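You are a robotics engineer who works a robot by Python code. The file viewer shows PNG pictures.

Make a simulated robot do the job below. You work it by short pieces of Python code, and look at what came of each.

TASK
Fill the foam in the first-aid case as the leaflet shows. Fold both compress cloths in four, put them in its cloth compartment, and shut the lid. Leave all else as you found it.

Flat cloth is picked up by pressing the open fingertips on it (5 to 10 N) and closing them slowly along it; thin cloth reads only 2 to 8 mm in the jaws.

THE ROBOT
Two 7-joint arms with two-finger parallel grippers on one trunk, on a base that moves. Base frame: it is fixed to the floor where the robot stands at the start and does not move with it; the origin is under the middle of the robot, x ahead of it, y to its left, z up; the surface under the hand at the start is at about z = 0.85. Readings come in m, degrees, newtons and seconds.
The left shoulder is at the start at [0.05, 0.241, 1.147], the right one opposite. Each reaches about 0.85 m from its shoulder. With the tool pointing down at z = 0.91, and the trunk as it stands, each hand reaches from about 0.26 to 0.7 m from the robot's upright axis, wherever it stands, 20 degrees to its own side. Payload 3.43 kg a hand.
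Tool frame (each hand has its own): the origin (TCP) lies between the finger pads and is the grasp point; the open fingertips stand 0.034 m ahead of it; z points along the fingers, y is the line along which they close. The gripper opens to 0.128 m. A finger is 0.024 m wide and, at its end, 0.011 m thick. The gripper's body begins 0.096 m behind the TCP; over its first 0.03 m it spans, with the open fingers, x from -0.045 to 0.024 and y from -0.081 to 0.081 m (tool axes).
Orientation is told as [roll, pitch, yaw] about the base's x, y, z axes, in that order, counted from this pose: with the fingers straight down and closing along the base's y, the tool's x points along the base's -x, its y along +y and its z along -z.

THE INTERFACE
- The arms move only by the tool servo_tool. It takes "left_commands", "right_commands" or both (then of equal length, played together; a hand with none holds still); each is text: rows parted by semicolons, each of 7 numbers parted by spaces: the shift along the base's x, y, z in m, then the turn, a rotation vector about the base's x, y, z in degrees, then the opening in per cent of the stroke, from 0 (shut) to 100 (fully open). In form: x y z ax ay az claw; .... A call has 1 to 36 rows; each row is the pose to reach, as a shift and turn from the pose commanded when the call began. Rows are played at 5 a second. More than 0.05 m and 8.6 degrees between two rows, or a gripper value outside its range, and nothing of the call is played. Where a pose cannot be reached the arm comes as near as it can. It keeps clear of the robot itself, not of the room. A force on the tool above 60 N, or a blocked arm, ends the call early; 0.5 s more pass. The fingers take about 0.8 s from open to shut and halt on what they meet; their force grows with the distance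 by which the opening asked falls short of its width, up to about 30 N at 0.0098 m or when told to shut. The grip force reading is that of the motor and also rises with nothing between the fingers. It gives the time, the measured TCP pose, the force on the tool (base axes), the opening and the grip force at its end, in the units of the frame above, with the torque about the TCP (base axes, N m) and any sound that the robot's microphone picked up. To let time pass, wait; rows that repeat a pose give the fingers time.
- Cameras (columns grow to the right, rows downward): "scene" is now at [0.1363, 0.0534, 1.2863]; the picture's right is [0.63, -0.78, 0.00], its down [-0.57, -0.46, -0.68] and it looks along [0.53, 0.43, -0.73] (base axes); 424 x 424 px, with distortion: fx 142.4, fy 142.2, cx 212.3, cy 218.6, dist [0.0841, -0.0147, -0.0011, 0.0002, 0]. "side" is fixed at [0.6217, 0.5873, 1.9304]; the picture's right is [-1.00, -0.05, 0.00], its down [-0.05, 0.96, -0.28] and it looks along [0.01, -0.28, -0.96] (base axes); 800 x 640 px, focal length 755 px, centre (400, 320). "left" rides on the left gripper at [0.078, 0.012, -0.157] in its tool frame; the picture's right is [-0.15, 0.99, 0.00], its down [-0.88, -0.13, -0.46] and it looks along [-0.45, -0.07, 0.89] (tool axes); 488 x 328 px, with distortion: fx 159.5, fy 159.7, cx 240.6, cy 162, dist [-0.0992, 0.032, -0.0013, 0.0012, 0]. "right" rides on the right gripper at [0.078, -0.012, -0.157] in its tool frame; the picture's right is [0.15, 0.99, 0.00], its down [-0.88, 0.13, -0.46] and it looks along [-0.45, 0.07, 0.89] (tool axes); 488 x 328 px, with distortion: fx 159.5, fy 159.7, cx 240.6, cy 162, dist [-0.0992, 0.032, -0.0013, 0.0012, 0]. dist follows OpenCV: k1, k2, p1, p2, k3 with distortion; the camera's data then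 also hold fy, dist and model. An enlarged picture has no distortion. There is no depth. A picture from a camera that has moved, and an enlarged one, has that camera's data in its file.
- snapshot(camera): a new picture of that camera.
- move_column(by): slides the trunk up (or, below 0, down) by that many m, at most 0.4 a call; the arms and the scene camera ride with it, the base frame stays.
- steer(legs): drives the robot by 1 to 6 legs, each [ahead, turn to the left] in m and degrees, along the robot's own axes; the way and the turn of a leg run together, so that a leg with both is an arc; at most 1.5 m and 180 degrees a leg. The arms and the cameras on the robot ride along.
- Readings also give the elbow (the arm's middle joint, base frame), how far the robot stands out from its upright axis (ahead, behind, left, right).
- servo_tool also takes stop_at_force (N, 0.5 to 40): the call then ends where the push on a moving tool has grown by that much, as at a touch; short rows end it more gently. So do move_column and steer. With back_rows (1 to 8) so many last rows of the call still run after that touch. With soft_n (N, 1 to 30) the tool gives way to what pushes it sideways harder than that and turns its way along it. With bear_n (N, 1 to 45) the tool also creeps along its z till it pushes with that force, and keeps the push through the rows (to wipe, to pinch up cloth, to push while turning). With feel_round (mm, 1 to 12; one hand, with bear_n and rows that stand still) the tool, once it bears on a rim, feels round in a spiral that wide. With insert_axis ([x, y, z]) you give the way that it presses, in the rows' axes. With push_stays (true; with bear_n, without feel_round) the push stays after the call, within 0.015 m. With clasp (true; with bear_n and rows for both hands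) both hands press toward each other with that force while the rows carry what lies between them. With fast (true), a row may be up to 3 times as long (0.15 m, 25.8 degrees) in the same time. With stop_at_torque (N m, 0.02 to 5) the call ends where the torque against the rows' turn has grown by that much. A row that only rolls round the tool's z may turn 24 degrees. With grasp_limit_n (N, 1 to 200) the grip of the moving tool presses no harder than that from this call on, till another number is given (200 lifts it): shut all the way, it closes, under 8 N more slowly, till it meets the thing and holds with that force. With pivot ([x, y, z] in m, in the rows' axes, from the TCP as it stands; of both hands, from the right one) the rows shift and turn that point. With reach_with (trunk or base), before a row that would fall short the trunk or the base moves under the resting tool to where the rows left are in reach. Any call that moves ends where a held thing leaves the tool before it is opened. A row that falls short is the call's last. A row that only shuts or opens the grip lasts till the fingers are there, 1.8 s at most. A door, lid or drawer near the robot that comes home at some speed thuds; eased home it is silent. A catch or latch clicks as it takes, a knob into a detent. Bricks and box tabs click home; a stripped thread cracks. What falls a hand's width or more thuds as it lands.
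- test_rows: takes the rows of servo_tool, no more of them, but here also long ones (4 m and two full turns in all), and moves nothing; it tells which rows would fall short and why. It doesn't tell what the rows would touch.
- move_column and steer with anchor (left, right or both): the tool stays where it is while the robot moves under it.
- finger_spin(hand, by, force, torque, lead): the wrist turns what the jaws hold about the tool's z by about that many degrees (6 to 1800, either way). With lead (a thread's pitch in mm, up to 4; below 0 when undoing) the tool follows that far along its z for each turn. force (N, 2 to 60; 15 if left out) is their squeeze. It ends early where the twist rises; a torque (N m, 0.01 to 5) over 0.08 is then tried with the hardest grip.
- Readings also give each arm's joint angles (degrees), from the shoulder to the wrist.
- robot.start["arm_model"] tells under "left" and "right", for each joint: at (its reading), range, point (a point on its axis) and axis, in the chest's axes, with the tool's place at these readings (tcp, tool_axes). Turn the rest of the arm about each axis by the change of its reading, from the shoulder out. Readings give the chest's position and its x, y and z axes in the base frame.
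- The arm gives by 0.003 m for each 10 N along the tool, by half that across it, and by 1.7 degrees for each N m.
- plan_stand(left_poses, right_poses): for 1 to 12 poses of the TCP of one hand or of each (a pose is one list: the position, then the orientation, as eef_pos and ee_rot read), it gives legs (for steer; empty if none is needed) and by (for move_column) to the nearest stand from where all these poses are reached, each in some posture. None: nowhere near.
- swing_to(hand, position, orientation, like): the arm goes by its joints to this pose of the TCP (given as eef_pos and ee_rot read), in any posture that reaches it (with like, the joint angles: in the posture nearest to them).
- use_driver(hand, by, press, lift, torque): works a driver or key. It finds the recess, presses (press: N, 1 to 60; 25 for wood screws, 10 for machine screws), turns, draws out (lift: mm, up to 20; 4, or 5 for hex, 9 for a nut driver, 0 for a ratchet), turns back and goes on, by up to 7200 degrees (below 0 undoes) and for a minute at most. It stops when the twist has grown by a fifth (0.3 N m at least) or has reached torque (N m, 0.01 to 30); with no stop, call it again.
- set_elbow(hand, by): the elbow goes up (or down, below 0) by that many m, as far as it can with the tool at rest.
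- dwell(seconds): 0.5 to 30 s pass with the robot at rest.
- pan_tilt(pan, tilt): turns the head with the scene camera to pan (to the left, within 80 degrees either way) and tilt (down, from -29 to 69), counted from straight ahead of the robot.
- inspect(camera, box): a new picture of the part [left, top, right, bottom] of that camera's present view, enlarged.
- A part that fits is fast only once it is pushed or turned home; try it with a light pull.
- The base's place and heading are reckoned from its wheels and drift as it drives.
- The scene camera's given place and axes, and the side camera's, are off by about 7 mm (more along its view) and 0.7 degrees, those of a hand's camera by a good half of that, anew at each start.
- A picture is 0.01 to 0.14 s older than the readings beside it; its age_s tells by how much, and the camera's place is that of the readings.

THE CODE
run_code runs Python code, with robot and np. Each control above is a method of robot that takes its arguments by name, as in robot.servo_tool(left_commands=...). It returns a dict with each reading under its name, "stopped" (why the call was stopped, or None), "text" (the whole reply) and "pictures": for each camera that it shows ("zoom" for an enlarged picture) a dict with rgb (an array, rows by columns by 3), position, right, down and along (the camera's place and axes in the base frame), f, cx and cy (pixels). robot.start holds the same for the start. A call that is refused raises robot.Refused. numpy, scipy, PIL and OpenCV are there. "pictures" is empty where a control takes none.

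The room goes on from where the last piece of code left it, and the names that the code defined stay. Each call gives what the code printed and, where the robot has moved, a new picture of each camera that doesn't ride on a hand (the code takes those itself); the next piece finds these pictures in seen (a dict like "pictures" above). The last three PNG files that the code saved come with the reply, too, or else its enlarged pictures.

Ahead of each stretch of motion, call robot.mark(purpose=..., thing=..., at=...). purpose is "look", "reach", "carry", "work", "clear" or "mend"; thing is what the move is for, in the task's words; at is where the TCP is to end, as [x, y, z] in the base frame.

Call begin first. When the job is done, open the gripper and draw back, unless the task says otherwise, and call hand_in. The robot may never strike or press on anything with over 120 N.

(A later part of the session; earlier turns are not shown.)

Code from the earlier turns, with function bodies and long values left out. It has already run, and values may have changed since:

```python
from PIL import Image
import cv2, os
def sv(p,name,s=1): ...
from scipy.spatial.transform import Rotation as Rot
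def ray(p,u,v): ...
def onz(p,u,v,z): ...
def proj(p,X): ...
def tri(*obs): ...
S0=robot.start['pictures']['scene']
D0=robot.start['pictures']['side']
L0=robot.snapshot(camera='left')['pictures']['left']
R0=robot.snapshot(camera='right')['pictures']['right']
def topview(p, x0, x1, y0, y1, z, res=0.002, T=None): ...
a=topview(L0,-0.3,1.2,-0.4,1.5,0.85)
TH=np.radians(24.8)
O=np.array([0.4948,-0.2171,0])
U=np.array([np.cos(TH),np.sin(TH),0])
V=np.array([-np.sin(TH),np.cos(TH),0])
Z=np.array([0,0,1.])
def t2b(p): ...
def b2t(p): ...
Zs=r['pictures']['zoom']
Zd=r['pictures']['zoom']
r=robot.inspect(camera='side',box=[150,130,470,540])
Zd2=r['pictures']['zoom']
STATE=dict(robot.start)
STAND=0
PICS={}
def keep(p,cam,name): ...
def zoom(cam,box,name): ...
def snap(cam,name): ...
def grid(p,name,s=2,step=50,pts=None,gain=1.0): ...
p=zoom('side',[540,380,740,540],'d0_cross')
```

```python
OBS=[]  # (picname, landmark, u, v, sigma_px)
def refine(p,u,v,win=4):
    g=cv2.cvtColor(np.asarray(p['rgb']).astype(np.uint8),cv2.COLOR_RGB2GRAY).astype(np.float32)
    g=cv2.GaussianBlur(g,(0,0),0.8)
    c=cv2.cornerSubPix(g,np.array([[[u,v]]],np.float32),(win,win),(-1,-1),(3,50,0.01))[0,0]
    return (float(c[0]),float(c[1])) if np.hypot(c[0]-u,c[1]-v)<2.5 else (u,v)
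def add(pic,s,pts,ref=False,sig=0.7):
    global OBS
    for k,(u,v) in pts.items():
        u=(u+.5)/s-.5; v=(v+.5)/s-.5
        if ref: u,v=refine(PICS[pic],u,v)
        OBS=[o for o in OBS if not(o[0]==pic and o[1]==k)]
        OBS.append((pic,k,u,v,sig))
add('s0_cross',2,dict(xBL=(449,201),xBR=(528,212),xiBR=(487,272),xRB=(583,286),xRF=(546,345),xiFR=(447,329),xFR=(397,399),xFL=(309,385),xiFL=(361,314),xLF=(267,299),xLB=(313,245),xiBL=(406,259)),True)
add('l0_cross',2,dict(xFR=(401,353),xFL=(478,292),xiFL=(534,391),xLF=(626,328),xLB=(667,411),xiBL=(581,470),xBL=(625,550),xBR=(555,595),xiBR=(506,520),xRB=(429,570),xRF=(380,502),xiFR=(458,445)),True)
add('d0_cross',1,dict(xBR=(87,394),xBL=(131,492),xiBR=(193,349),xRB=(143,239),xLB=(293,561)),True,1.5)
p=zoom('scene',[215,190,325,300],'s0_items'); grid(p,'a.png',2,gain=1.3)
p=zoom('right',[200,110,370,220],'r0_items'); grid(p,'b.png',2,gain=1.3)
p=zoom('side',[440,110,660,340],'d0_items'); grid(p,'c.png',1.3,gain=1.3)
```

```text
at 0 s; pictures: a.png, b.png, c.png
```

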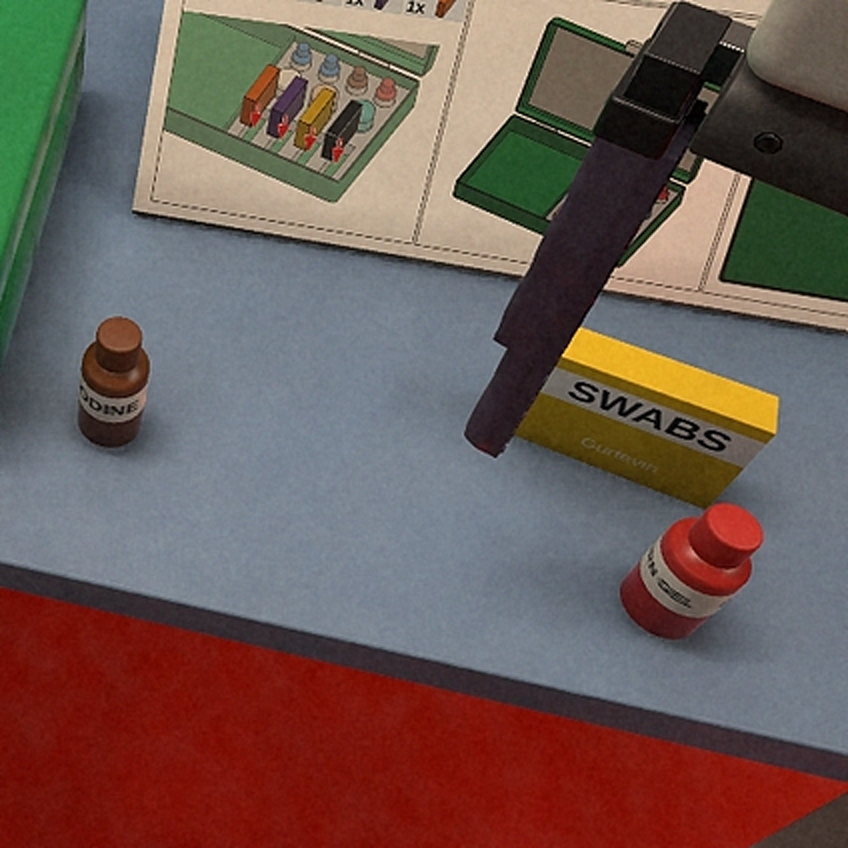

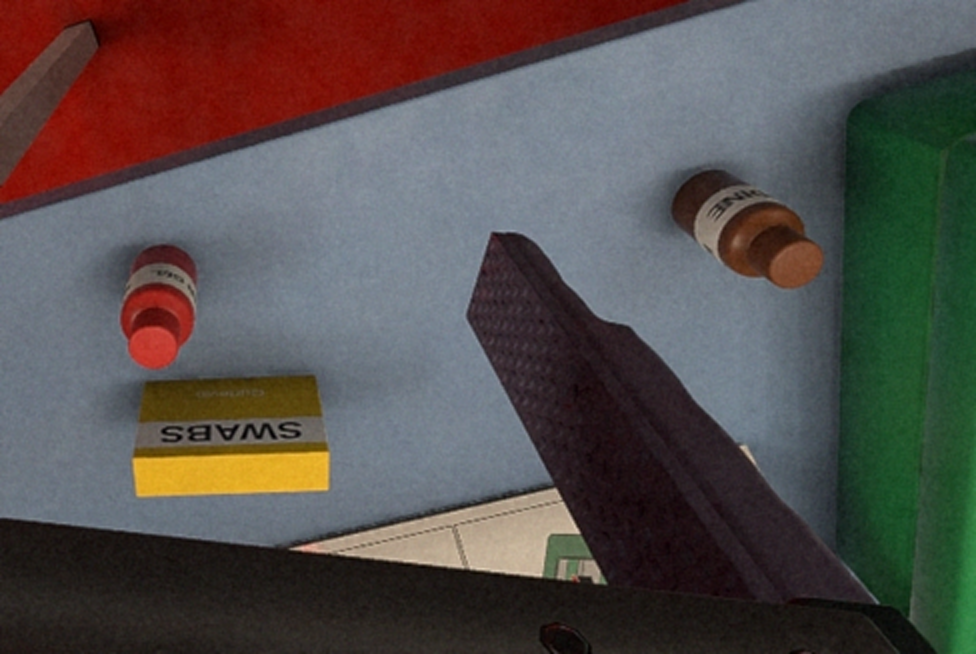

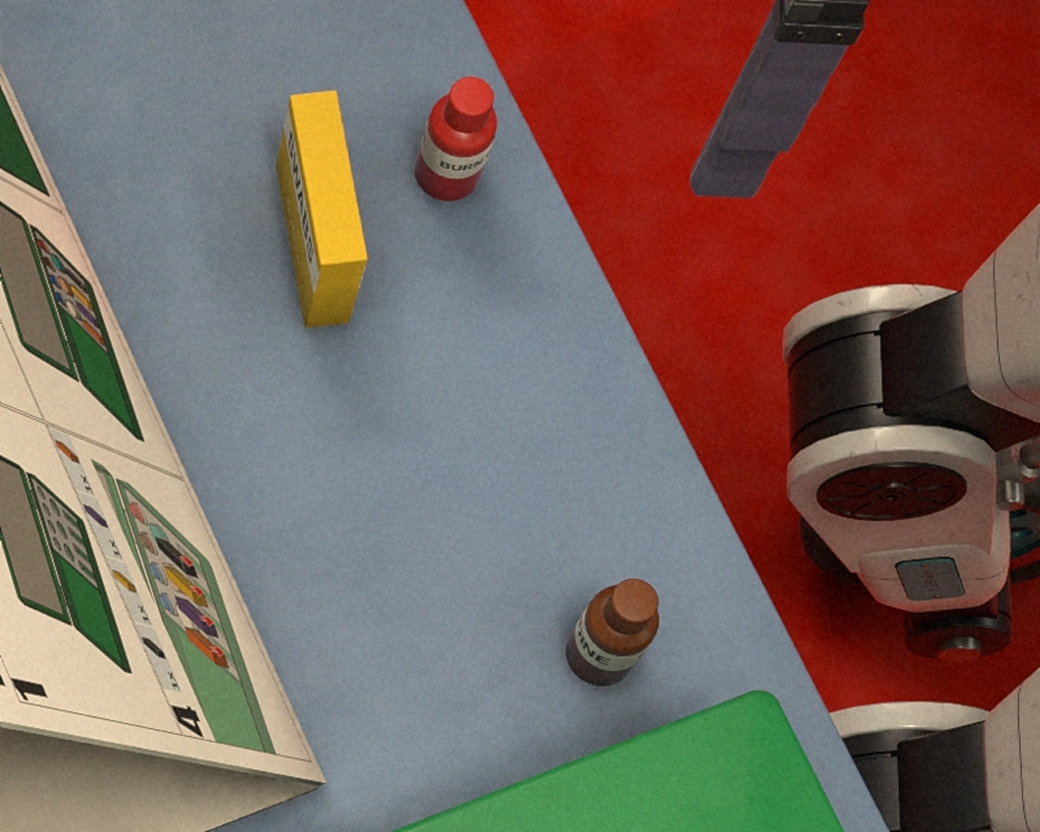

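```python
p=zoom('left',[15,110,175,240],'l0_items'); grid(p,'a.png',2,gain=1.3)
p=zoom('right',[330,70,488,270],'r0_cross'); grid(p,'b.png',2,gain=1.3)
p=zoom('scene',[320,210,420,320],'s0_corner'); grid(p,'c.png',2,gain=1.3)
```

```text
at 0 s; pictures: a.png, b.png, c.png
```

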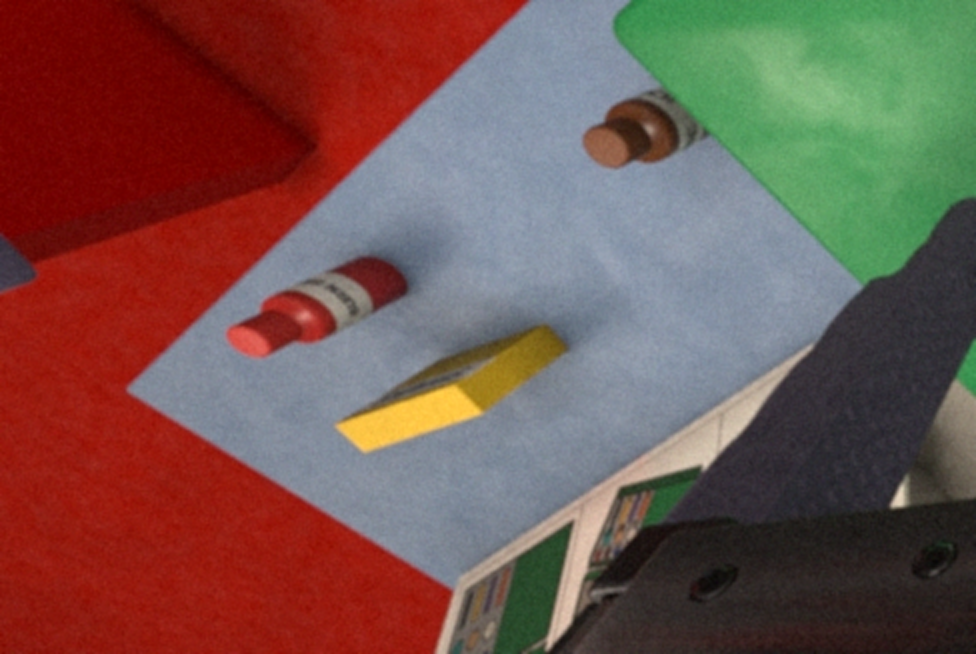

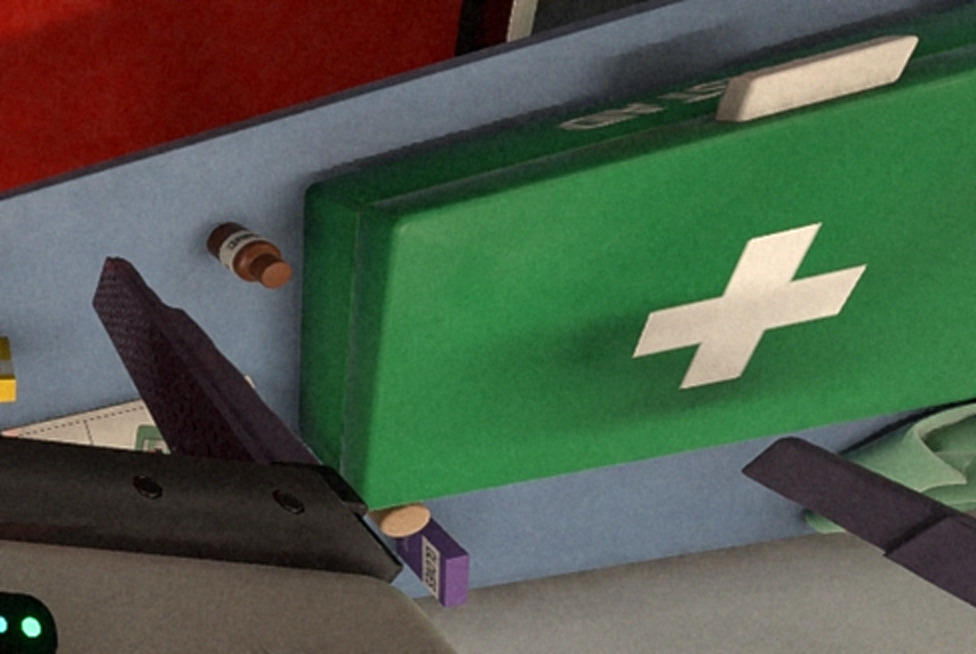

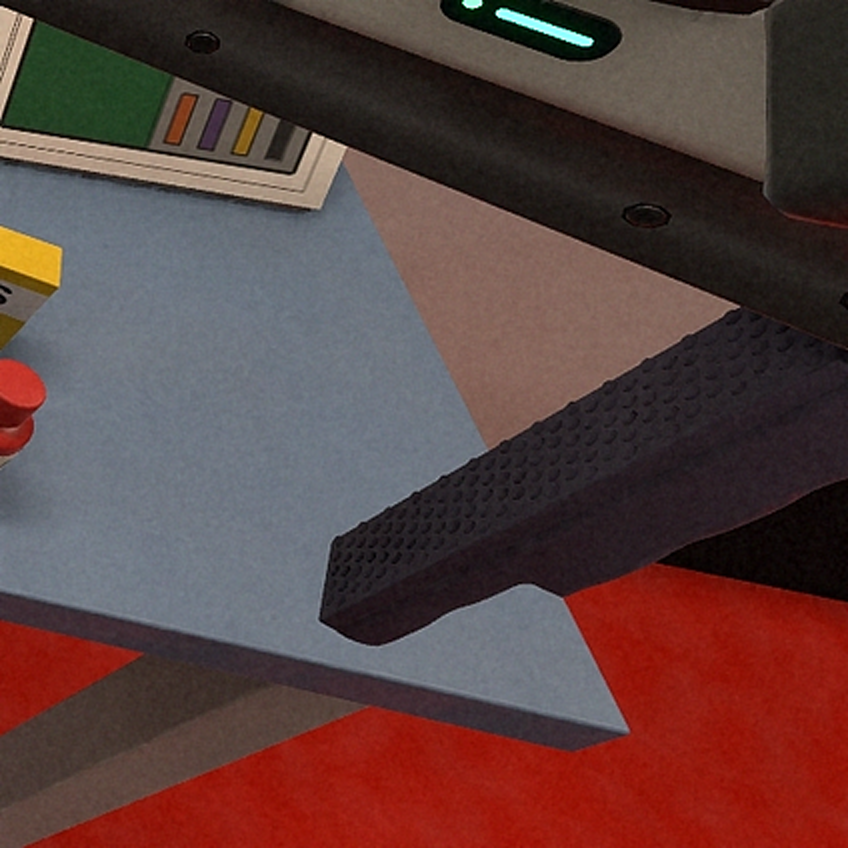

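```python
add('s0_items',2,dict(brown=(120,334),red=(735,527),yFR=(776,432),yBR=(778,398),yBL=(588,329),lfL=(133,210),lj1=(416,243)))
add('r0_items',2,dict(red=(153,347),brown=(795,264),yFR=(134,457),yBR=(138,496),yFL=(328,452),yBL=(328,490),ybFR=(146,381),ybFL=(315,376),lj1=(455,526)))
add('d0_items',1.3,dict(red=(471,96),brown=(635,600),yBR=(290,96),yFR=(336,91),yFL=(367,260),yBL=(319,264),ybBL=(305,326),ybFL=(350,323),lfL=(325,783)),sig=1.2)
add('l0_items',2,dict(red=(248,340),brown=(606,146),yFR=(335,427),yBR=(366,452),yBL=(482,414),yFL=(454,384),ybFL=(546,324),ybBL=(568,348),tFR=(127,389),lfR=(458,577)))
add('r0_cross',2,dict(xFR=(749,240),xFL=(821,222),xiFL=(793,279),xLF=(866,265),xLB=(837,314),xiBL=(765,328),xBL=(740,378),xBR=(680,389),xiBR=(701,342),xRB=(632,357),xRF=(650,313),xiFR=(723,296)),True)
add('r0_cross',2,dict(tan=(404,520),brown=(277,275)))
add('s0_corner',2,dict(tFR=(628,731),lfR=(320,209)))
p=zoom('side',[260,0,520,208],'d0_top'); grid(p,'a.png',1.3,gain=1.3)
p=zoom('side',[300,340,520,530],'d0_back'); grid(p,'b.png',1.3,gain=1.3)
p=zoom('scene',[185,125,260,200],'s0_back'); grid(p,'c.png',2,gain=1.3)
```

```text
at 0 s; pictures: a.png, b.png, c.png
```

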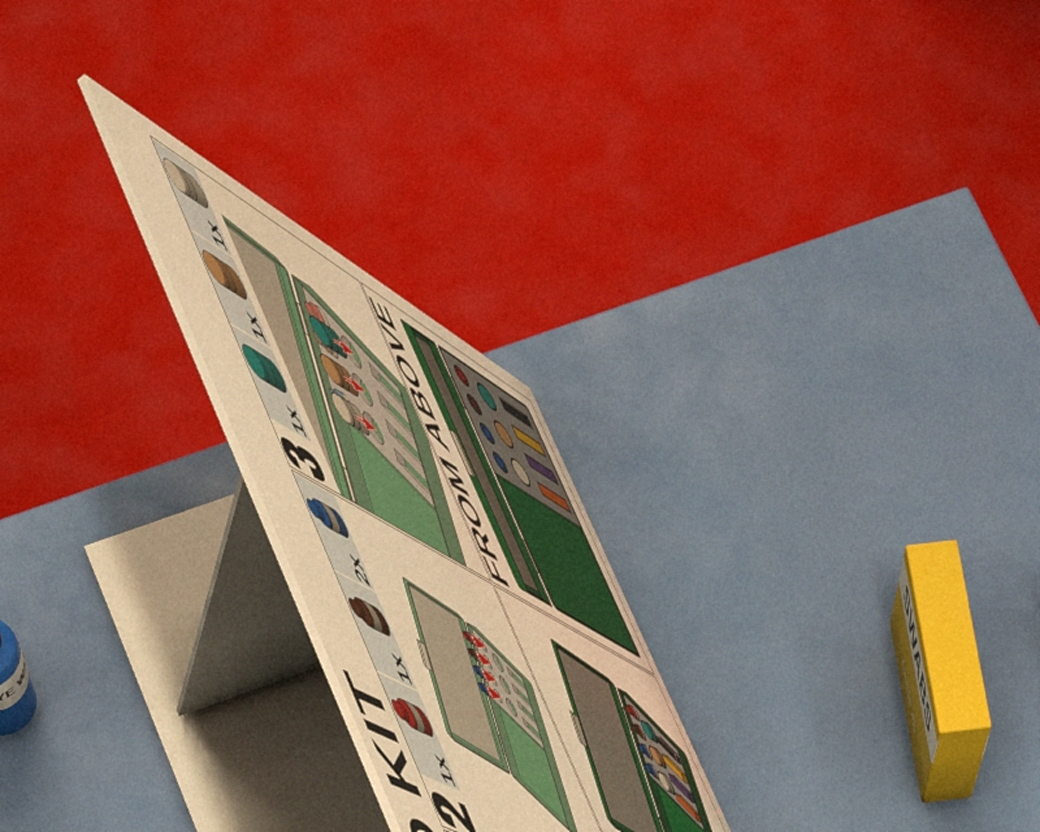

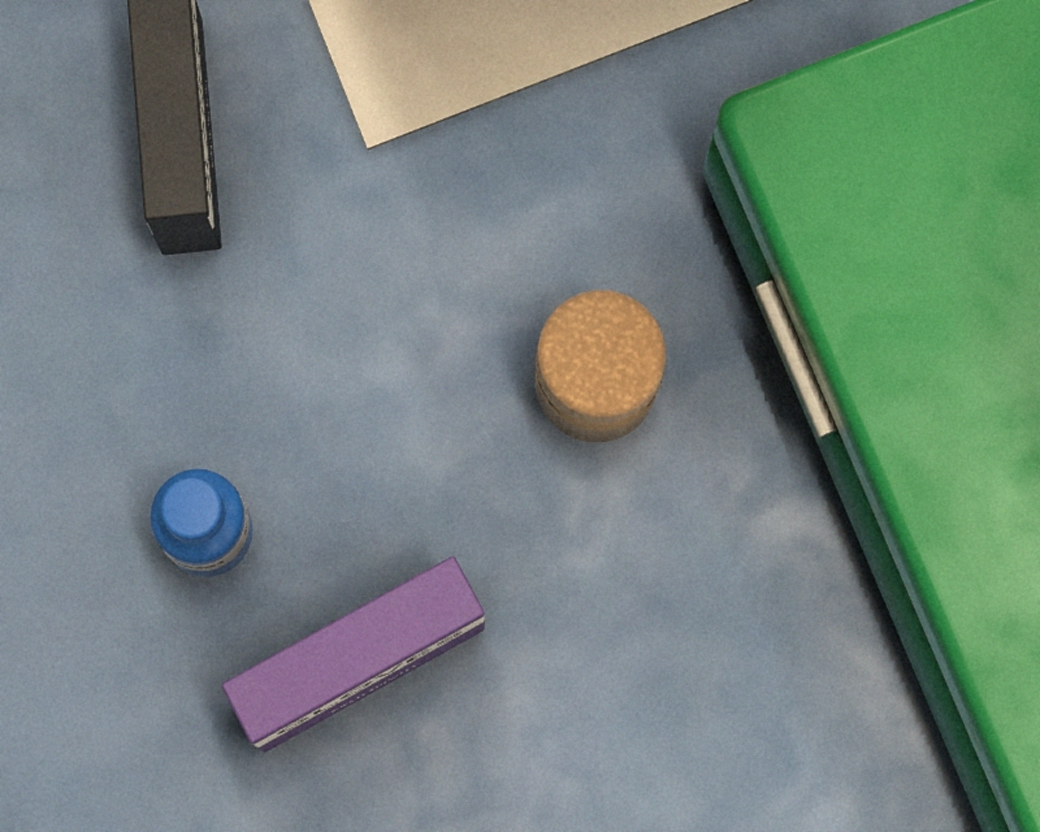

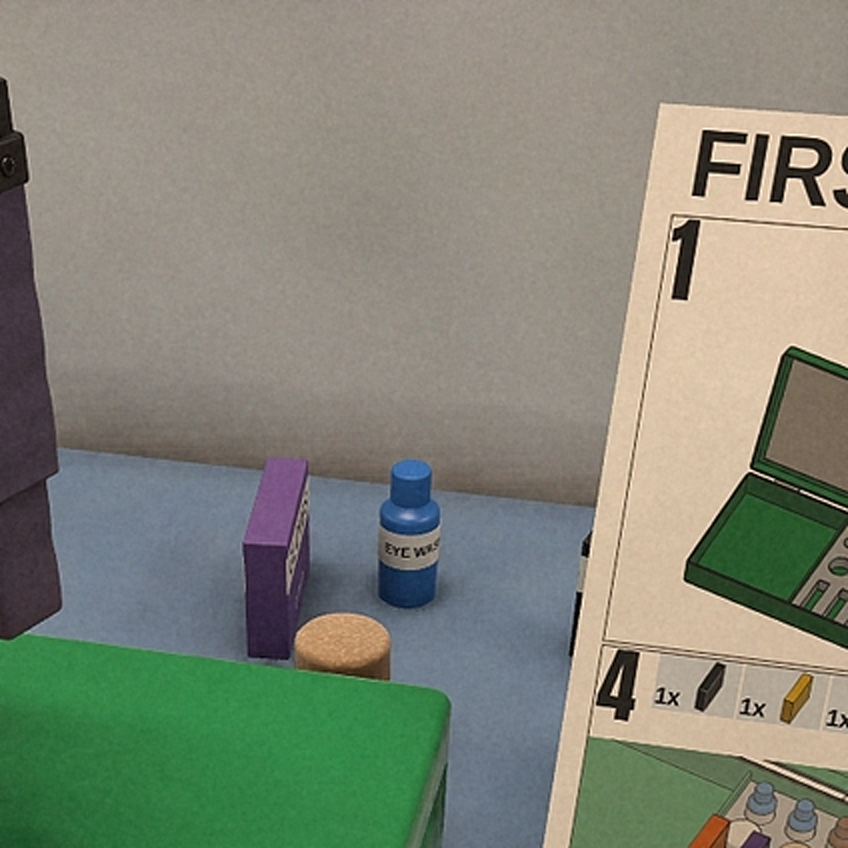

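```python
keep(Zd2,'side','d0_wide')
add('d0_top',1.3,dict(tFR=(966,187),lfR=(528,385),lfTR=(84,75)),sig=1.2)
add('d0_back',1.3,dict(tan=(601,354),blue2=(190,507),pFR=(454,558),pFL=(484,614),pBR=(223,685),pBL=(252,742)),sig=1.2)
add('s0_back',2,dict(blue2=(411,469),tan=(343,636),pFL=(243,543),pFR=(285,545),pBL=(267,459),pBR=(308,461),lfTL=(659,102)))
add('d0_wide',1.5,dict(lfTL=(811,419)),sig=1.2)
from scipy.optimize import least_squares
CAMS=['scene','side','left','right']
COR={c:np.zeros(6) for c in CAMS}      # camera-frame corrections (rotvec rad, shift m)
STC={0:np.zeros(3)}                    # per-stand odometry corrections (dx,dy,dyaw) : true = Rz(dyaw)*(told-c)+c+d
R_DOWN=np.array([[-1,0,0],[0,1,0],[0,0,-1.]])
def toolR(rot): return Rot.from_euler('xyz',rot,degrees=True).as_matrix()@R_DOWN
def stand_T(st,s,cen):
    c,sn=np.cos(s[2]),np.sin(s[2]); Rz=np.array([[c,-sn,0],[sn,c,0],[0,0,1]])
    cc=np.array([cen[0],cen[1],0]); return Rz, cc-Rz@cc+np.array([s[0],s[1],0])
STCEN={0:np.zeros(2)}
def campose(p,cor=None,stc=None):
    cor=COR if cor is None else cor; stc=STC if stc is None else stc
    R=np.stack([p['right'],p['down'],p['along']],1).astype(float); t=np.array(p['position'],float)
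    c=cor[p['cam']]; t=t+R@c[3:]; R=R@Rot.from_rotvec(c[:3]).as_matrix()
    if p['cam']!='side':
        Rz,d=stand_T(p['stand'],stc[p['stand']],STCEN[p['stand']]); R=Rz@R; t=Rz@t+d
    return R,t
def C(p):
    if isinstance(p,str): p=PICS[p]
    R,t=campose(p); q=dict(p); q['position']=t; q['right'],q['down'],q['along']=R[:,0],R[:,1],R[:,2]; return q
LM={}
TOOLOBS=[]  # (pic, hand, toolpoint, u, v, sigma)
ZGROUPS=[['xBL','xBR','xiBR','xRB','xRF','xiFR','xFR','xFL','xiFL','xLF','xLB','xiBL'],['yFR','yBR','yBL','yFL'],['pFR','pFL','pBR','pBL'],['tFR','ybFR','ybFL','ybBL'],['lfL','lfR'],['lfTL','lfTR']]
ZFIX={'tFR':(0.85,0.004)}
STPRIOR={}
def normxy(p,u,v):
    o,d=ray(dict(p,right=np.array([1.,0,0]),down=np.array([0,1.,0]),along=np.array([0,0,1.])),u,v); return d[:2]/d[2]
def BA(verbose=True):
    global LM
    names=sorted({o[1] for o in OBS})
    grouped={n for g in ZGROUPS for n in g}|set(ZFIX)
    names=[n for n in names if len({o[0] for o in OBS if o[1]==n})>=2 or n in grouped]
    for n in names:
        if n not in LM:
            ob=[(C(o[0]),o[2],o[3]) for o in OBS if o[1]==n]
            LM[n]=tri(*ob)[0] if len(ob)>1 else onz(*ob[0],0.9)
    sts=[s for s in STC if s!=0]
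    ix={n:i for i,n in enumerate(names)}
    obs=[o for o in OBS if o[1] in ix]
    pn=sorted({o[0] for o in obs}|{o[0] for o in TOOLOBS})
    nxy=np.array([normxy(PICS[o[0]],o[2],o[3]) for o in obs]); w=np.array([PICS[o[0]]['f']/o[4] for o in obs])
    pi=np.array([pn.index(o[0]) for o in obs]); li=np.array([ix[o[1]] for o in obs])
    txy=[normxy(PICS[o[0]],o[3],o[4]) for o in TOOLOBS]
    x0=np.concatenate([COR[c] for c in CAMS]+[STC[s] for s in sts]+[LM[n] for n in names])
    def unpack(x):
        cor={c:x[6*i:6*i+6] for i,c in enumerate(CAMS)}; stc={0:np.zeros(3)}
        for i,s in enumerate(sts): stc[s]=x[24+3*i:27+3*i]
        return cor,stc,x[24+3*len(sts):].reshape(-1,3)
    def res(x,split=False):
        cor,stc,P=unpack(x)
        ps=[campose(PICS[n],cor,stc) for n in pn]; Rs=np.array([a for a,b in ps]); ts=np.array([b for a,b in ps])
        c=np.einsum('nij,ni->nj',Rs[pi],P[li]-ts[pi]); r1=((c[:,:2]/c[:,2:]-nxy)*w[:,None])
        r=[]
        for o,xy in zip(TOOLOBS,txy):
            p=PICS[o[0]]; s=p['state']; X=np.array(s[o[1]+'_eef_pos'])+toolR(s[o[1]+'_ee_rot'])@np.array(o[2])
            Rz,d=stand_T(p['stand'],stc[p['stand']],STCEN[p['stand']]); X=Rz@X+d
            k=pn.index(o[0]); c=(X-ts[k])@Rs[k]; r+=list((c[:2]/c[2]-xy)*c[2]/o[5])
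        r2=np.array(r); r=[]
        for c in CAMS:
            k=0.55 if c in('left','right') else 1
            r+=list(cor[c][:3]/np.radians(0.5*k))+list(cor[c][3:]/(np.array([.005,.005,.009])*k))
        for s in sts: r+=list(stc[s]/np.array([.02,.02,.03]))
        for g in ZGROUPS:
            zz=np.array([P[ix[n],2] for n in g if n in ix])
            if len(zz)>1: r+=list((zz-zz.mean())/0.0004)
        for n,(z,s) in ZFIX.items():
            if n in ix: r.append((P[ix[n],2]-z)/s)
        if split: return r1,r2,np.array(r)
        return np.concatenate([r1.ravel(),r2,r])
    sol=least_squares(res,x0,loss='soft_l1',f_scale=2,x_scale=0.001)
    cor,stc,P=unpack(sol.x); COR.update(cor); STC.update(stc)
    for n in names: LM[n]=P[ix[n]]
    r1,r2,r3=res(sol.x,True)
    if verbose:
        print('rms',np.sqrt((r1**2).mean()).round(2),'tool',r2.round(1))
        for o,e in zip(obs,r1):
            if np.hypot(*e)>2.8: print('  big',o[0],o[1],e.round(1))
        for c in CAMS: print(c,np.degrees(COR[c][:3]).round(2),(COR[c][3:]*1000).round(1))
        for s in sts: print('stand',s,(STC[s][:2]*1000).round(1),np.degrees(STC[s][2]).round(2))
    return sol
BA()
for n in LM: print(n,LM[n],b2t(LM[n]))
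```

```text
rms 0.91 tool []
  big s0_items yBL [-10.8  -2.9]
scene [ 0.02 -0.35  0.26] [-1.7 -0.9  5.4]
side [ 0.42 -0.34 -0.37] [-2.  -1.2  0.5]
left [-0.07 -0.15 -0.07] [-1.3 -0.1 -0.4]
right [-0.26 -0.06  0.04] [ 0.8  0.4 -5.3]
blue2 [0.7221 0.4713 0.9123] [0.4951 0.5296 0.9123]
brown [0.3902 0.1955 0.9121] [0.0781 0.4184 0.9121]
lfL [0.5043 0.2599 0.8522] [0.2087 0.429  0.8522]
lfR [ 0.6837 -0.123   0.8523] [0.211  0.0062 0.8523]
lfTL [0.6421 0.3256 1.1129] [0.3613 0.4308 1.1129]
lfTR [ 0.8195 -0.0585  1.1129] [0.3613 0.0078 1.1129]
lj1 [0.5655 0.1304 0.8622] [0.2099 0.2858 0.8622]
pBL [0.6981 0.5392 0.9057] [0.5018 0.6013 0.9057]
pBR [0.7084 0.5228 0.9057] [0.5042 0.5821 0.9057]
pFL [0.6309 0.4972 0.9059] [0.4231 0.5914 0.9059]
pFR [0.641  0.4811 0.906 ] [0.4256 0.5725 0.906 ]
red [ 0.4565 -0.0268  0.9122] [0.0451 0.1888 0.9122]
tFR [ 0.5058 -0.2335  0.8467] [ 0.0031 -0.0195  0.8467]
tan [0.5993 0.4157 0.9061] [0.3603 0.5306 0.9061]
xBL [0.4094 0.5152 0.9317] [0.2296 0.7006 0.9317]
xBR [0.4234 0.4849 0.9317] [0.2297 0.6672 0.9317]
xFL [0.3093 0.4684 0.9318] [0.1191 0.7001 0.9318]
xFR [0.3234 0.4381 0.9317] [0.1193 0.6667 0.9317]
xLB [0.3582 0.5338 0.9317] [0.1909 0.7389 0.9317]
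xLF [0.3278 0.5195 0.9317] [0.1573 0.7387 0.9317]
xRB [0.4049 0.4338 0.9317] [0.1914 0.6286 0.9317]
xRF [0.3747 0.4195 0.9317] [0.158  0.6283 0.9317]
xiBL [0.3744 0.4993 0.9317] [0.1912 0.7009 0.9317]
xiBR [0.389  0.4684 0.9316] [0.1915 0.6667 0.9316]
xiFL [0.3435 0.4846 0.9318] [0.157  0.7005 0.9318]
xiFR [0.3579 0.4541 0.9317] [0.1572 0.6667 0.9317]
yBL [0.518  0.0511 0.9062] [0.1336 0.2337 0.9062]
yBR [ 0.5324 -0.0257  0.9063] [0.1144 0.1579 0.9063]
yFL [0.4984 0.0487 0.9064] [0.1148 0.2398 0.9064]
yFR [ 0.5133 -0.0292  0.9066] [0.0956 0.1628 0.9066]
ybBL [0.5172 0.0513 0.8469] [0.1329 0.2343 0.8469]
ybFL [0.4986 0.0487 0.8471] [0.1149 0.2397 0.8471]
ybFR [ 0.5133 -0.0292  0.8469] [0.0956 0.1628 0.8469]
at 0 s; pictures: none, as the robot has not moved
```

```python
OBS=[o for o in OBS if not(o[0]=='s0_items' and o[1]=='yBL')]
p=zoom('side',[150,140,350,300],'d0_b1'); grid(p,'a.png',1.3,gain=1.3)
p=zoom('side',[200,280,420,440],'d0_b2'); grid(p,'b.png',1.3,gain=1.3)
ims=[]
for cam,nm in [('left','l0_f'),('right','r0_f')]:
    p=zoom(cam,[170,110,330,190],nm)
    s=STATE; Rt=toolR(s[cam+'_ee_rot']); pts=[np.array(s[cam+'_eef_pos'])+Rt@np.array([a,b,0.034]) for a in(-.012,.012) for b in(-.064,.064)]
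    grid(p,'t.png',2,pts=proj(C(p),pts),gain=1.5); ims.append(np.array(Image.open('t.png'))[100:560])
sv(np.vstack(ims),'c.png'); os.remove('t.png')
```

```text
at 0 s; pictures: a.png, b.png, c.png
```

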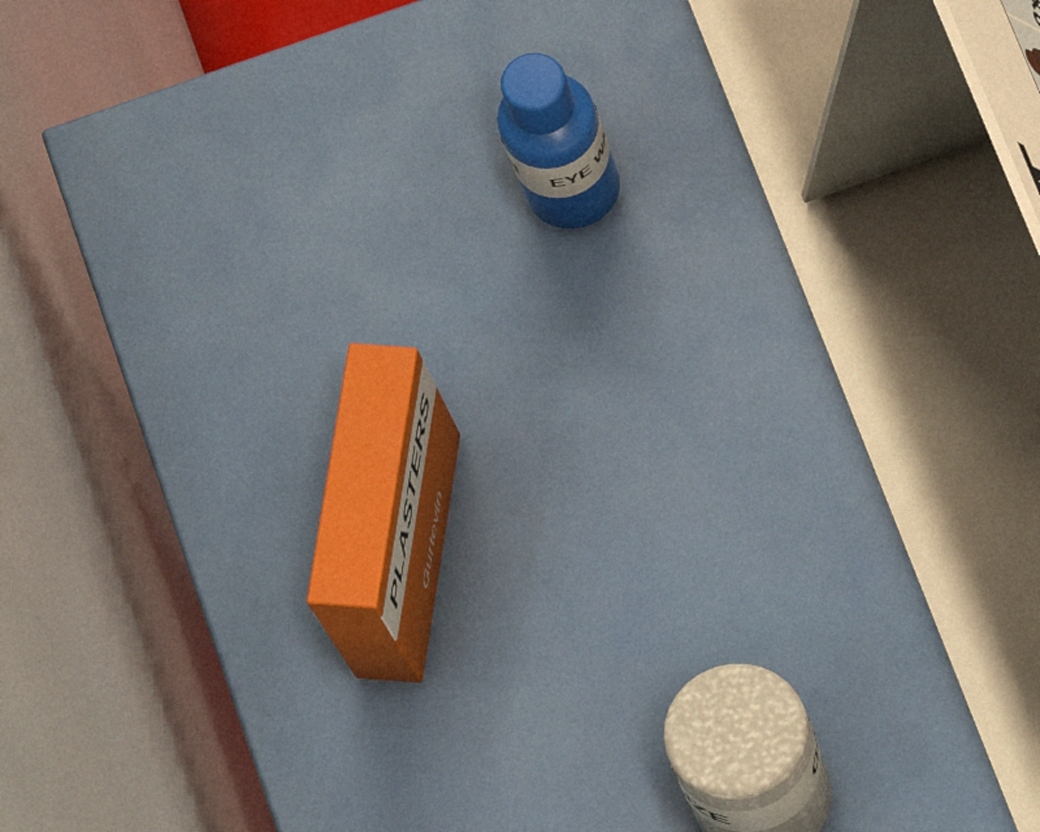

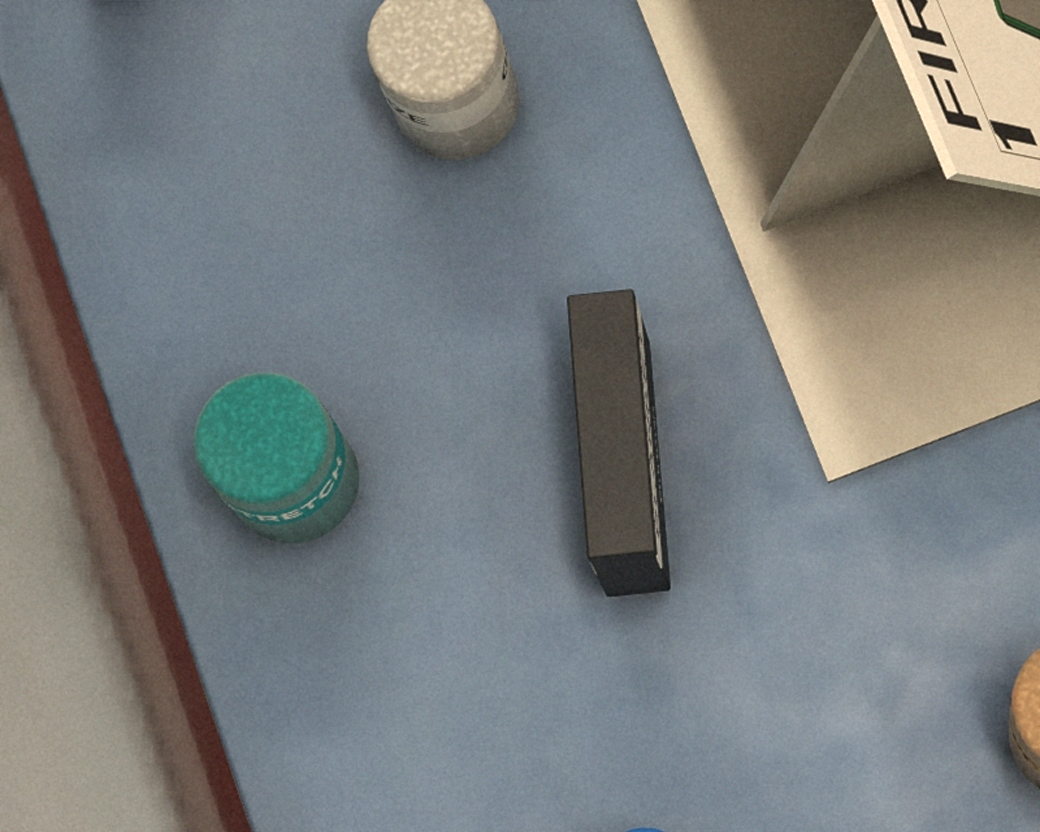

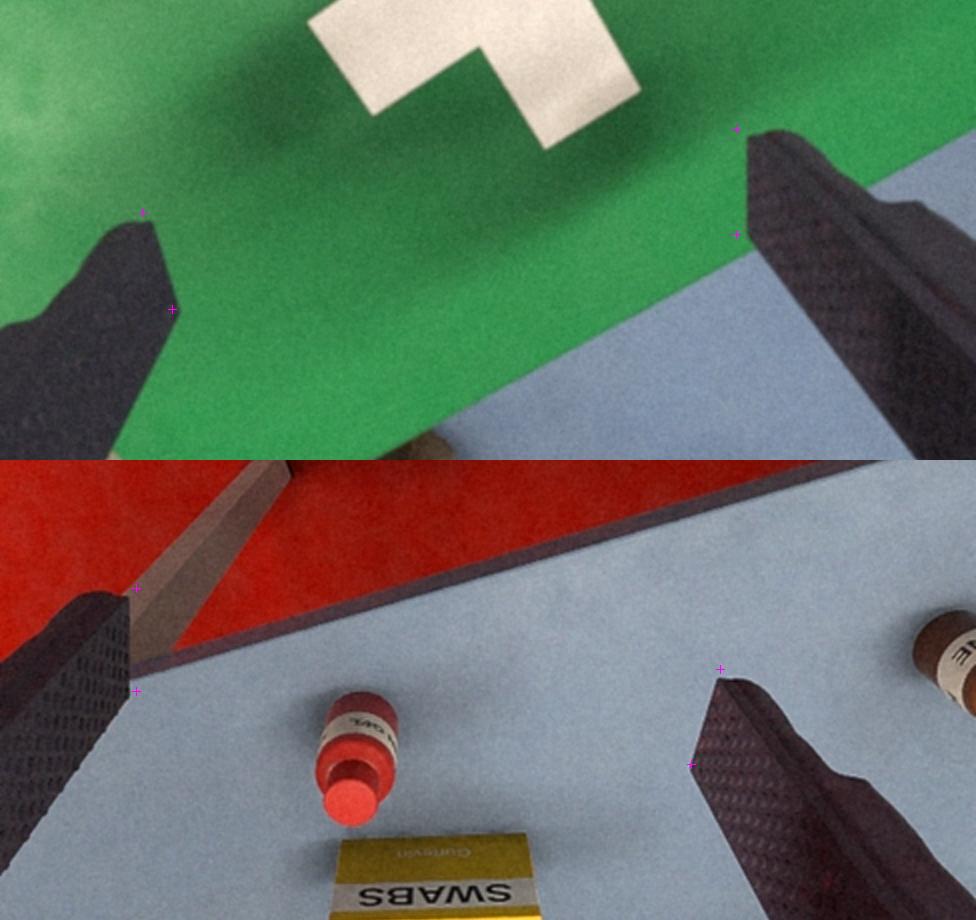

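```python
def addtool(pic,hand,s,lst,sig=0.0007):
    for X,(u,v) in lst: TOOLOBS.append((pic,hand,X,(u+.5)/s-.5,(v+.5)/s-.5,sig))
hw=0.0113
addtool('l0_f','left',2,[((hw,-.064,.034),(153,322)),((-hw,-.064,.034),(180,413)),((hw,.064,.034),(747,237)),((-hw,.064,.034),(748,338))])
addtool('r0_f','right',2,[((hw,-.064,.034),(129,238)),((-hw,-.064,.034),(129,337)),((hw,.064,.034),(718,319)),((-hw,.064,.034),(692,408))])
addtool('s0_corner','right',2,[((hw,-.064,.034),(320,620)),((-hw,-.064,.034),(332,540))],0.001)
BA()
def px(pic,s,u,v): return (C(pic),(u+.5)/s-.5,(v+.5)/s-.5)
def items():
    zt=LM['tFR'][2]; zb=LM['yFL'][2]; zc=LM['red'][2]
    I={}
    for k in('red','brown','blue2','tan'): I[k]=dict(c=LM[k].copy())
    I['blue1']=dict(c=onz(*px('d0_b1',1.3,534,81),zc))
    I['white']=dict(c=onz(*px('d0_b1',1.3,737,731),zb))
    I['teal']=dict(c=onz(*px('d0_b2',1.3,262,438),zb))
    def box(P):
        P=np.array(P); c=P.mean(0); w,vv=np.linalg.eigh((P-c).T@(P-c)); a=vv[:,2]
        return dict(c=c,ang=np.degrees(np.arctan2(a[1],a[0]))%180,L=2*np.abs((P-c)@a).mean(),W=2*np.abs((P-c)@vv[:,1]).mean())
    I['orange']=box([onz(*px('d0_b1',1.3,*q),zb) for q in[(350,344),(417,348),(378,607),(308,603)]])
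    I['black']=box([onz(*px('d0_b2',1.3,*q),zb) for q in[(568,296),(633,290),(654,550),(588,556)]])
    I['yellow']=box([LM[k] for k in('yFR','yBR','yBL','yFL')]); I['purple']=box([LM[k] for k in('pFR','pBR','pBL','pFL')])
    return I
IT=items()
for k,v in IT.items(): print(k,v,b2t(v['c']))
for n in ['tFR','lfL','lfTL','lfTR','xiBL','xiFR']: print(n,b2t(LM[n]))
zt=LM['tFR'][2]
print('tBR',b2t(onz(*px('d0_b1',1.3,43,132),zt)),'wall foot',b2t(onz(*px('d0_b1',1.3,205,72),0)),b2t(onz(*px('d0_b1',1.3,180,0),0)))
print('roll dia',np.linalg.norm(onz(*px('d0_b1',1.3,665,731),.906)-onz(*px('d0_b1',1.3,810,731),.906)),'cap',np.linalg.norm(onz(*px('d0_b1',1.3,501,81),.912)-onz(*px('d0_b1',1.3,567,81),.912)),'body',np.linalg.norm(onz(*px('d0_b1',1.3,498,120),.892)-onz(*px('d0_b1',1.3,599,120),.892)))
print('hinge',[b2t(onz(*px('d0_back',1.3,*q),.908)) for q in[(765,284),(827,434)]])
print('tab',b2t(tri(px('s0_cross',2,322,636),px('r0_cross',2,747,79))[0]),b2t(tri(px('s0_cross',2,124,590),px('r0_cross',2,916,39))[0]), b2t(tri(px('s0_cross',2,322,636),px('l0_cross',2,202,130))[0]))
print('knee',tri(px('d0_items',1.3,890,492),px('l0_cross',2,0,0))[0])
```

```text
rms 0.38 tool [-0.3 -0.1 -0.1 -0.1  0.3  0.3 -0.1 -0.3  0.4 -0.1  0.4 -0.6 -0.   0.1 -0.6  0.3 -0.1 -0.3  0.3  0.1]
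scene [-0.01 -0.42  0.3 ] [-1.1  0.6  6.7]
side [ 0.43 -0.21 -0.37] [-1.4 -1.8  7. ]
left [ 0.   -0.18 -0.07] [-3.3 -1.3  0.8]
right [-0.26 -0.04  0.04] [ 1.5 -1.2 -3.7]
red {'c': array([ 0.4544, -0.0264,  0.912 ])} [0.0433 0.1901 0.912 ]
brown {'c': array([0.3886, 0.1947, 0.9119])} [0.0763 0.4184 0.9119]
blue2 {'c': array([0.7188, 0.469 , 0.9117])} [0.4912 0.5289 0.9117]
tan {'c': array([0.5967, 0.4138, 0.9056])} [0.3571 0.53   0.9056]
blue1 {'c': array([0.8795, 0.0311, 0.912 ])} [0.4533 0.0639 0.912 ]
white {'c': array([0.8018, 0.2241, 0.9064])} [0.4638 0.2717 0.9064]
teal {'c': array([0.8395, 0.3502, 0.9064])} [0.5509 0.3704 0.9064]
orange {'c': array([0.9144, 0.1539, 0.9064]), 'ang': np.float64(89.10043599160579), 'L': np.float64(0.07916697750196693), 'W': np.float64(0.019383728018661693)} [0.5366 0.1608 0.9064]
black {'c': array([0.738 , 0.3393, 0.9064]), 'ang': np.float64(99.38583674013745), 'L': np.float64(0.07881600541896228), 'W': np.float64(0.01923979216432347)} [0.4541 0.403  0.9064]
yellow {'c': array([0.513 , 0.0118, 0.9064]), 'ang': np.float64(100.63909907846065), 'L': np.float64(0.07896665632115984), 'W': np.float64(0.0194683940230138)} [0.1125 0.2002 0.9064]
purple {'c': array([0.6666, 0.5077, 0.9053]), 'ang': np.float64(31.848142190723735), 'L': np.float64(0.078815867549172), 'W': np.float64(0.019079479824844342)} [0.46   0.5859 0.9053]
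tFR [ 0.0014 -0.0169  0.847 ]
lfL [0.2062 0.4289 0.852 ]
lfTL [0.3585 0.4304 1.1112]
lfTR [0.3582 0.0101 1.1112]
xiBL [0.189  0.6994 0.9312]
xiFR [0.1552 0.6654 0.9312]
tBR [ 0.5987 -0.0136  0.847 ] wall foot [ 0.6206 -0.5564  0.    ] [ 0.6206 -0.6043  0.    ]
roll dia 0.039954815397285355 cap 0.01906085501404068 body 0.029648601391733777
hinge [array([0.3017, 0.5289, 0.908 ]), array([0.302 , 0.5786, 0.908 ])]
tab [0.0265 0.6472 0.918 ] [0.0275 0.7155 0.9202] [0.0265 0.6474 0.9183]
knee [0.6104 0.6721 1.9009]
at 0 s; pictures: none, as the robot has not moved
```

```python
keep(D0,'side','D0'); keep(L0,'left','L0'); keep(R0,'right','R0'); keep(S0,'scene','S0')
print('r knee inner',tri((C('D0'),653,246),(C('L0'),118,50)))
print('l knee outer',tri((C('D0'),673,366),(C('L0'),160,42)))
def ony(p,u,v,y):
    o,d=ray(p,u,v); return o+d*(y-o[1])/d[1]
for y in(0.15,0.18,0.2): print('hip',ony(C('D0'),795,332,y))
for uv in [(745,120),(747,190),(760,230),(775,265),(790,295)]: print(uv,ony(C('D0'),*uv,0.0),ony(C('D0'),*uv,0.1))
AM=robot.start['arm_model']
def fk(h,q):
    m=AM[h]; R=np.eye(3); t=np.zeros(3); pts=[];axs=[]
    for i in range(7):
        a=np.array(m['axis'][i]); a=a/np.linalg.norm(a); p=np.array(m['point'][i])
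        pts.append(R@p+t); axs.append(R@a)
        th=np.radians(q[i]-m['at'][i]); K=np.array([[0,-a[2],a[1]],[a[2],0,-a[0]],[-a[1],a[0],0]])
        Ri=np.eye(3)+np.sin(th)*K+(1-np.cos(th))*K@K
        t=t+R@(p-Ri@p); R=R@Ri
    return R@np.array(m['tcp'])+t, R@np.array(m['tool_axes']).T, np.array(pts), np.array(axs)
for h in('left','right'):
    print(h,[np.round(x,3) for x in fk(h,[0,0,0,0,0,0,0])[:3]])
p=zoom('side',[680,100,800,380],'d0_body'); grid(p,'a.png',1.3,gain=1.3)
p=zoom('left',[0,0,200,90],'l0_body'); grid(p,'b.png',2,gain=1.3)
```

```text
r knee inner (array([ 0.0792, -0.1245,  0.3015]), [0.0024, 0.0024])
l knee outer (array([0.2009, 0.2726, 0.7363]), [0.0018, 0.0018])
hip [-0.0885  0.15    0.5654]
hip [-0.0393  0.18    0.6594]
hip [-0.0065  0.2     0.7221]
(745, 120) [0.192  0.     1.0249] [0.2659 0.1    1.1789]
(747, 190) [0.1035 0.     0.8276] [0.1926 0.1    1.0155]
(760, 230) [0.0169 0.     0.6814] [0.1208 0.1    0.8943]
(775, 265) [-0.0836  0.      0.5239] [0.0375 0.1    0.7638]
(790, 295) [-0.1935  0.      0.3591] [-0.0536  0.1     0.6272]
left [array([ 0.05 ,  0.241, -0.846]), array([[-1.,  0.,  0.],
       [ 0.,  1., -0.],
       [-0., -0., -1.]]), array([[ 0.05 ,  0.177,  0.   ],
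       [ 0.05 ,  0.241,  0.   ],
       [ 0.05 ,  0.241, -0.093],
       [ 0.07 ,  0.241, -0.31 ],
       [ 0.05 ,  0.241, -0.406],
       [ 0.05 ,  0.241, -0.61 ],
       [ 0.05 ,  0.241, -0.665]])]
right [array([ 0.05 , -0.241, -0.846]), array([[-1.,  0., -0.],
       [ 0.,  1., -0.],
       [ 0., -0., -1.]]), array([[ 0.05 , -0.177,  0.   ],
       [ 0.05 , -0.241,  0.   ],
       [ 0.05 , -0.241, -0.093],
       [ 0.07 , -0.241, -0.31 ],
       [ 0.05 , -0.241, -0.406],
       [ 0.05 , -0.241, -0.61 ],
       [ 0.05 , -0.241, -0.665]])]
at 0 s; pictures: a.png, b.png
```

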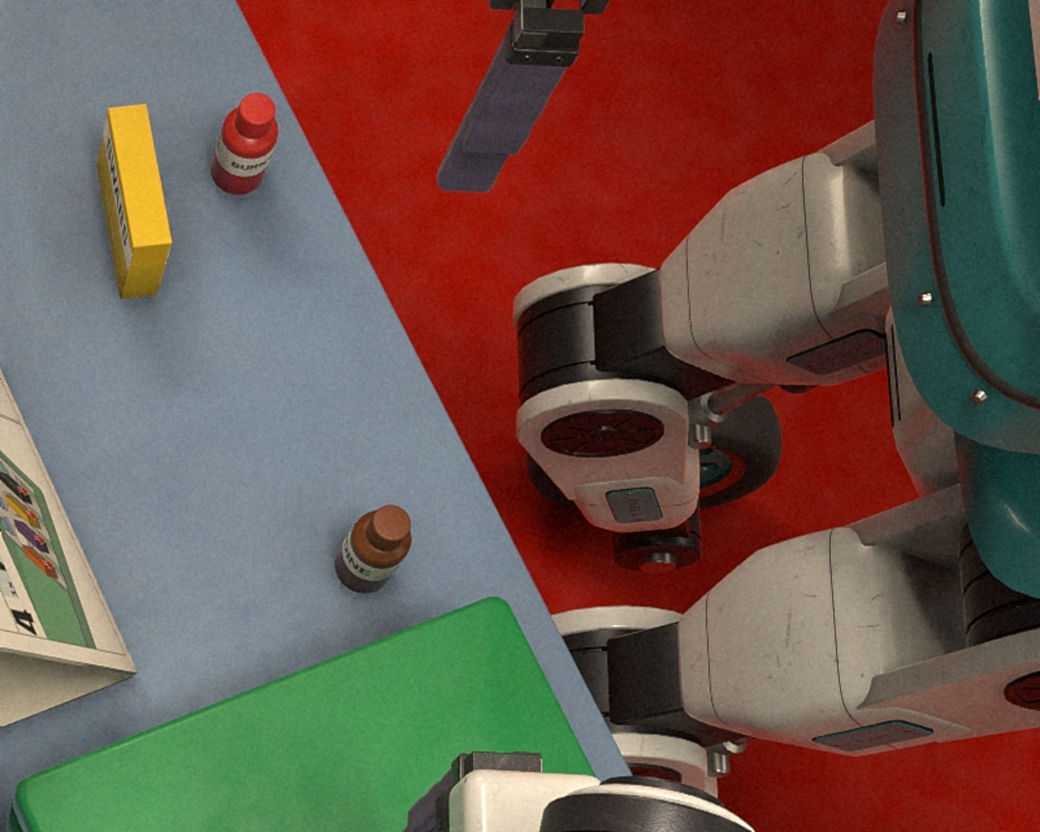

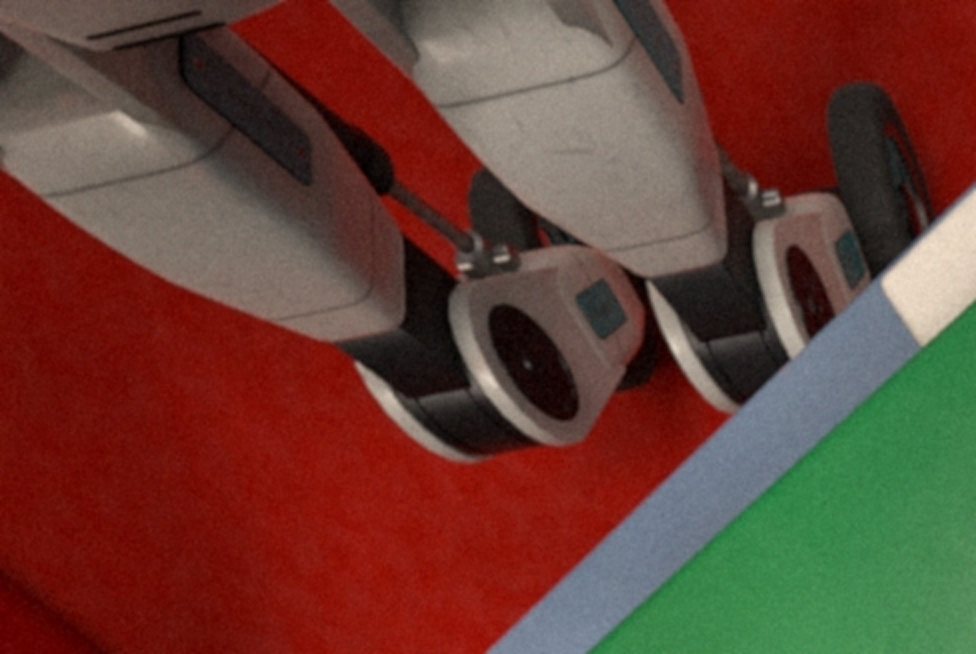

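```python
print('r knee inner',tri(px('d0_body',1.3,602,433),px('l0_body',2,528,365)))
print('r shin sq',tri(px('d0_body',1.3,634,505),px('l0_body',2,600,309)))
print('r thigh plate',tri(px('d0_body',1.3,786,366),px('l0_body',2,307,183)))
a=tri(px('d0_body',1.3,813,740),px('l0_body',2,682,100)); print('l thigh plate',a)
print('hip',ony(*px('d0_body',1.3,1040,688),a[0][1]))
print('pelvis slot end',tri(px('d0_body',1.3,898,420),px('l0_body',2,200,13)))
# symmetric screws
o1,d1=ray(*px('d0_body',1.3,901,17)); o2,d2=ray(*px('d0_body',1.3,926,298))
M=np.diag([1,-1,1.]); A=np.stack([M@d1,-d2],1); t=np.linalg.lstsq(A,o2-M@o1,rcond=None)[0]; print('screws',o1+t[0]*d1,o2+t[1]*d2)
o1,d1=ray(*px('d0_body',1.3,930,54)); o2,d2=ray(*px('d0_body',1.3,943,205))
A=np.stack([M@d1,-d2],1); t=np.linalg.lstsq(A,o2-M@o1,rcond=None)[0]; print('slot',o1+t[0]*d1,o2+t[1]*d2)
print('table leg foot',b2t(onz(*px('r0_items',2,88,30),0)),b2t(onz(C('S0'),276,329,0)))
```

```text
r knee inner (array([ 0.1255, -0.067 ,  0.4342]), [0.0014, 0.0014])
r shin sq (array([ 0.0558, -0.0704,  0.2903]), [0.0007, 0.0007])
r thigh plate (array([ 0.0533, -0.0571,  0.5799]), [0.0008, 0.0008])
l thigh plate (array([0.0462, 0.1907, 0.5651]), [0.0005, 0.0005])
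hip [-0.0277  0.1907  0.6976]
pelvis slot end (array([0.0409, 0.0308, 0.6994]), [0.0002, 0.0002])
screws [ 0.1396 -0.0772  0.9445] [0.1395 0.0772 0.9446]
slot [ 0.1394 -0.0407  0.9692] [0.1397 0.0407 0.9691]
table leg foot [0.0367 0.0299 0.    ] [0.0381 0.0185 0.    ]
at 0 s; pictures: none, as the robot has not moved
```

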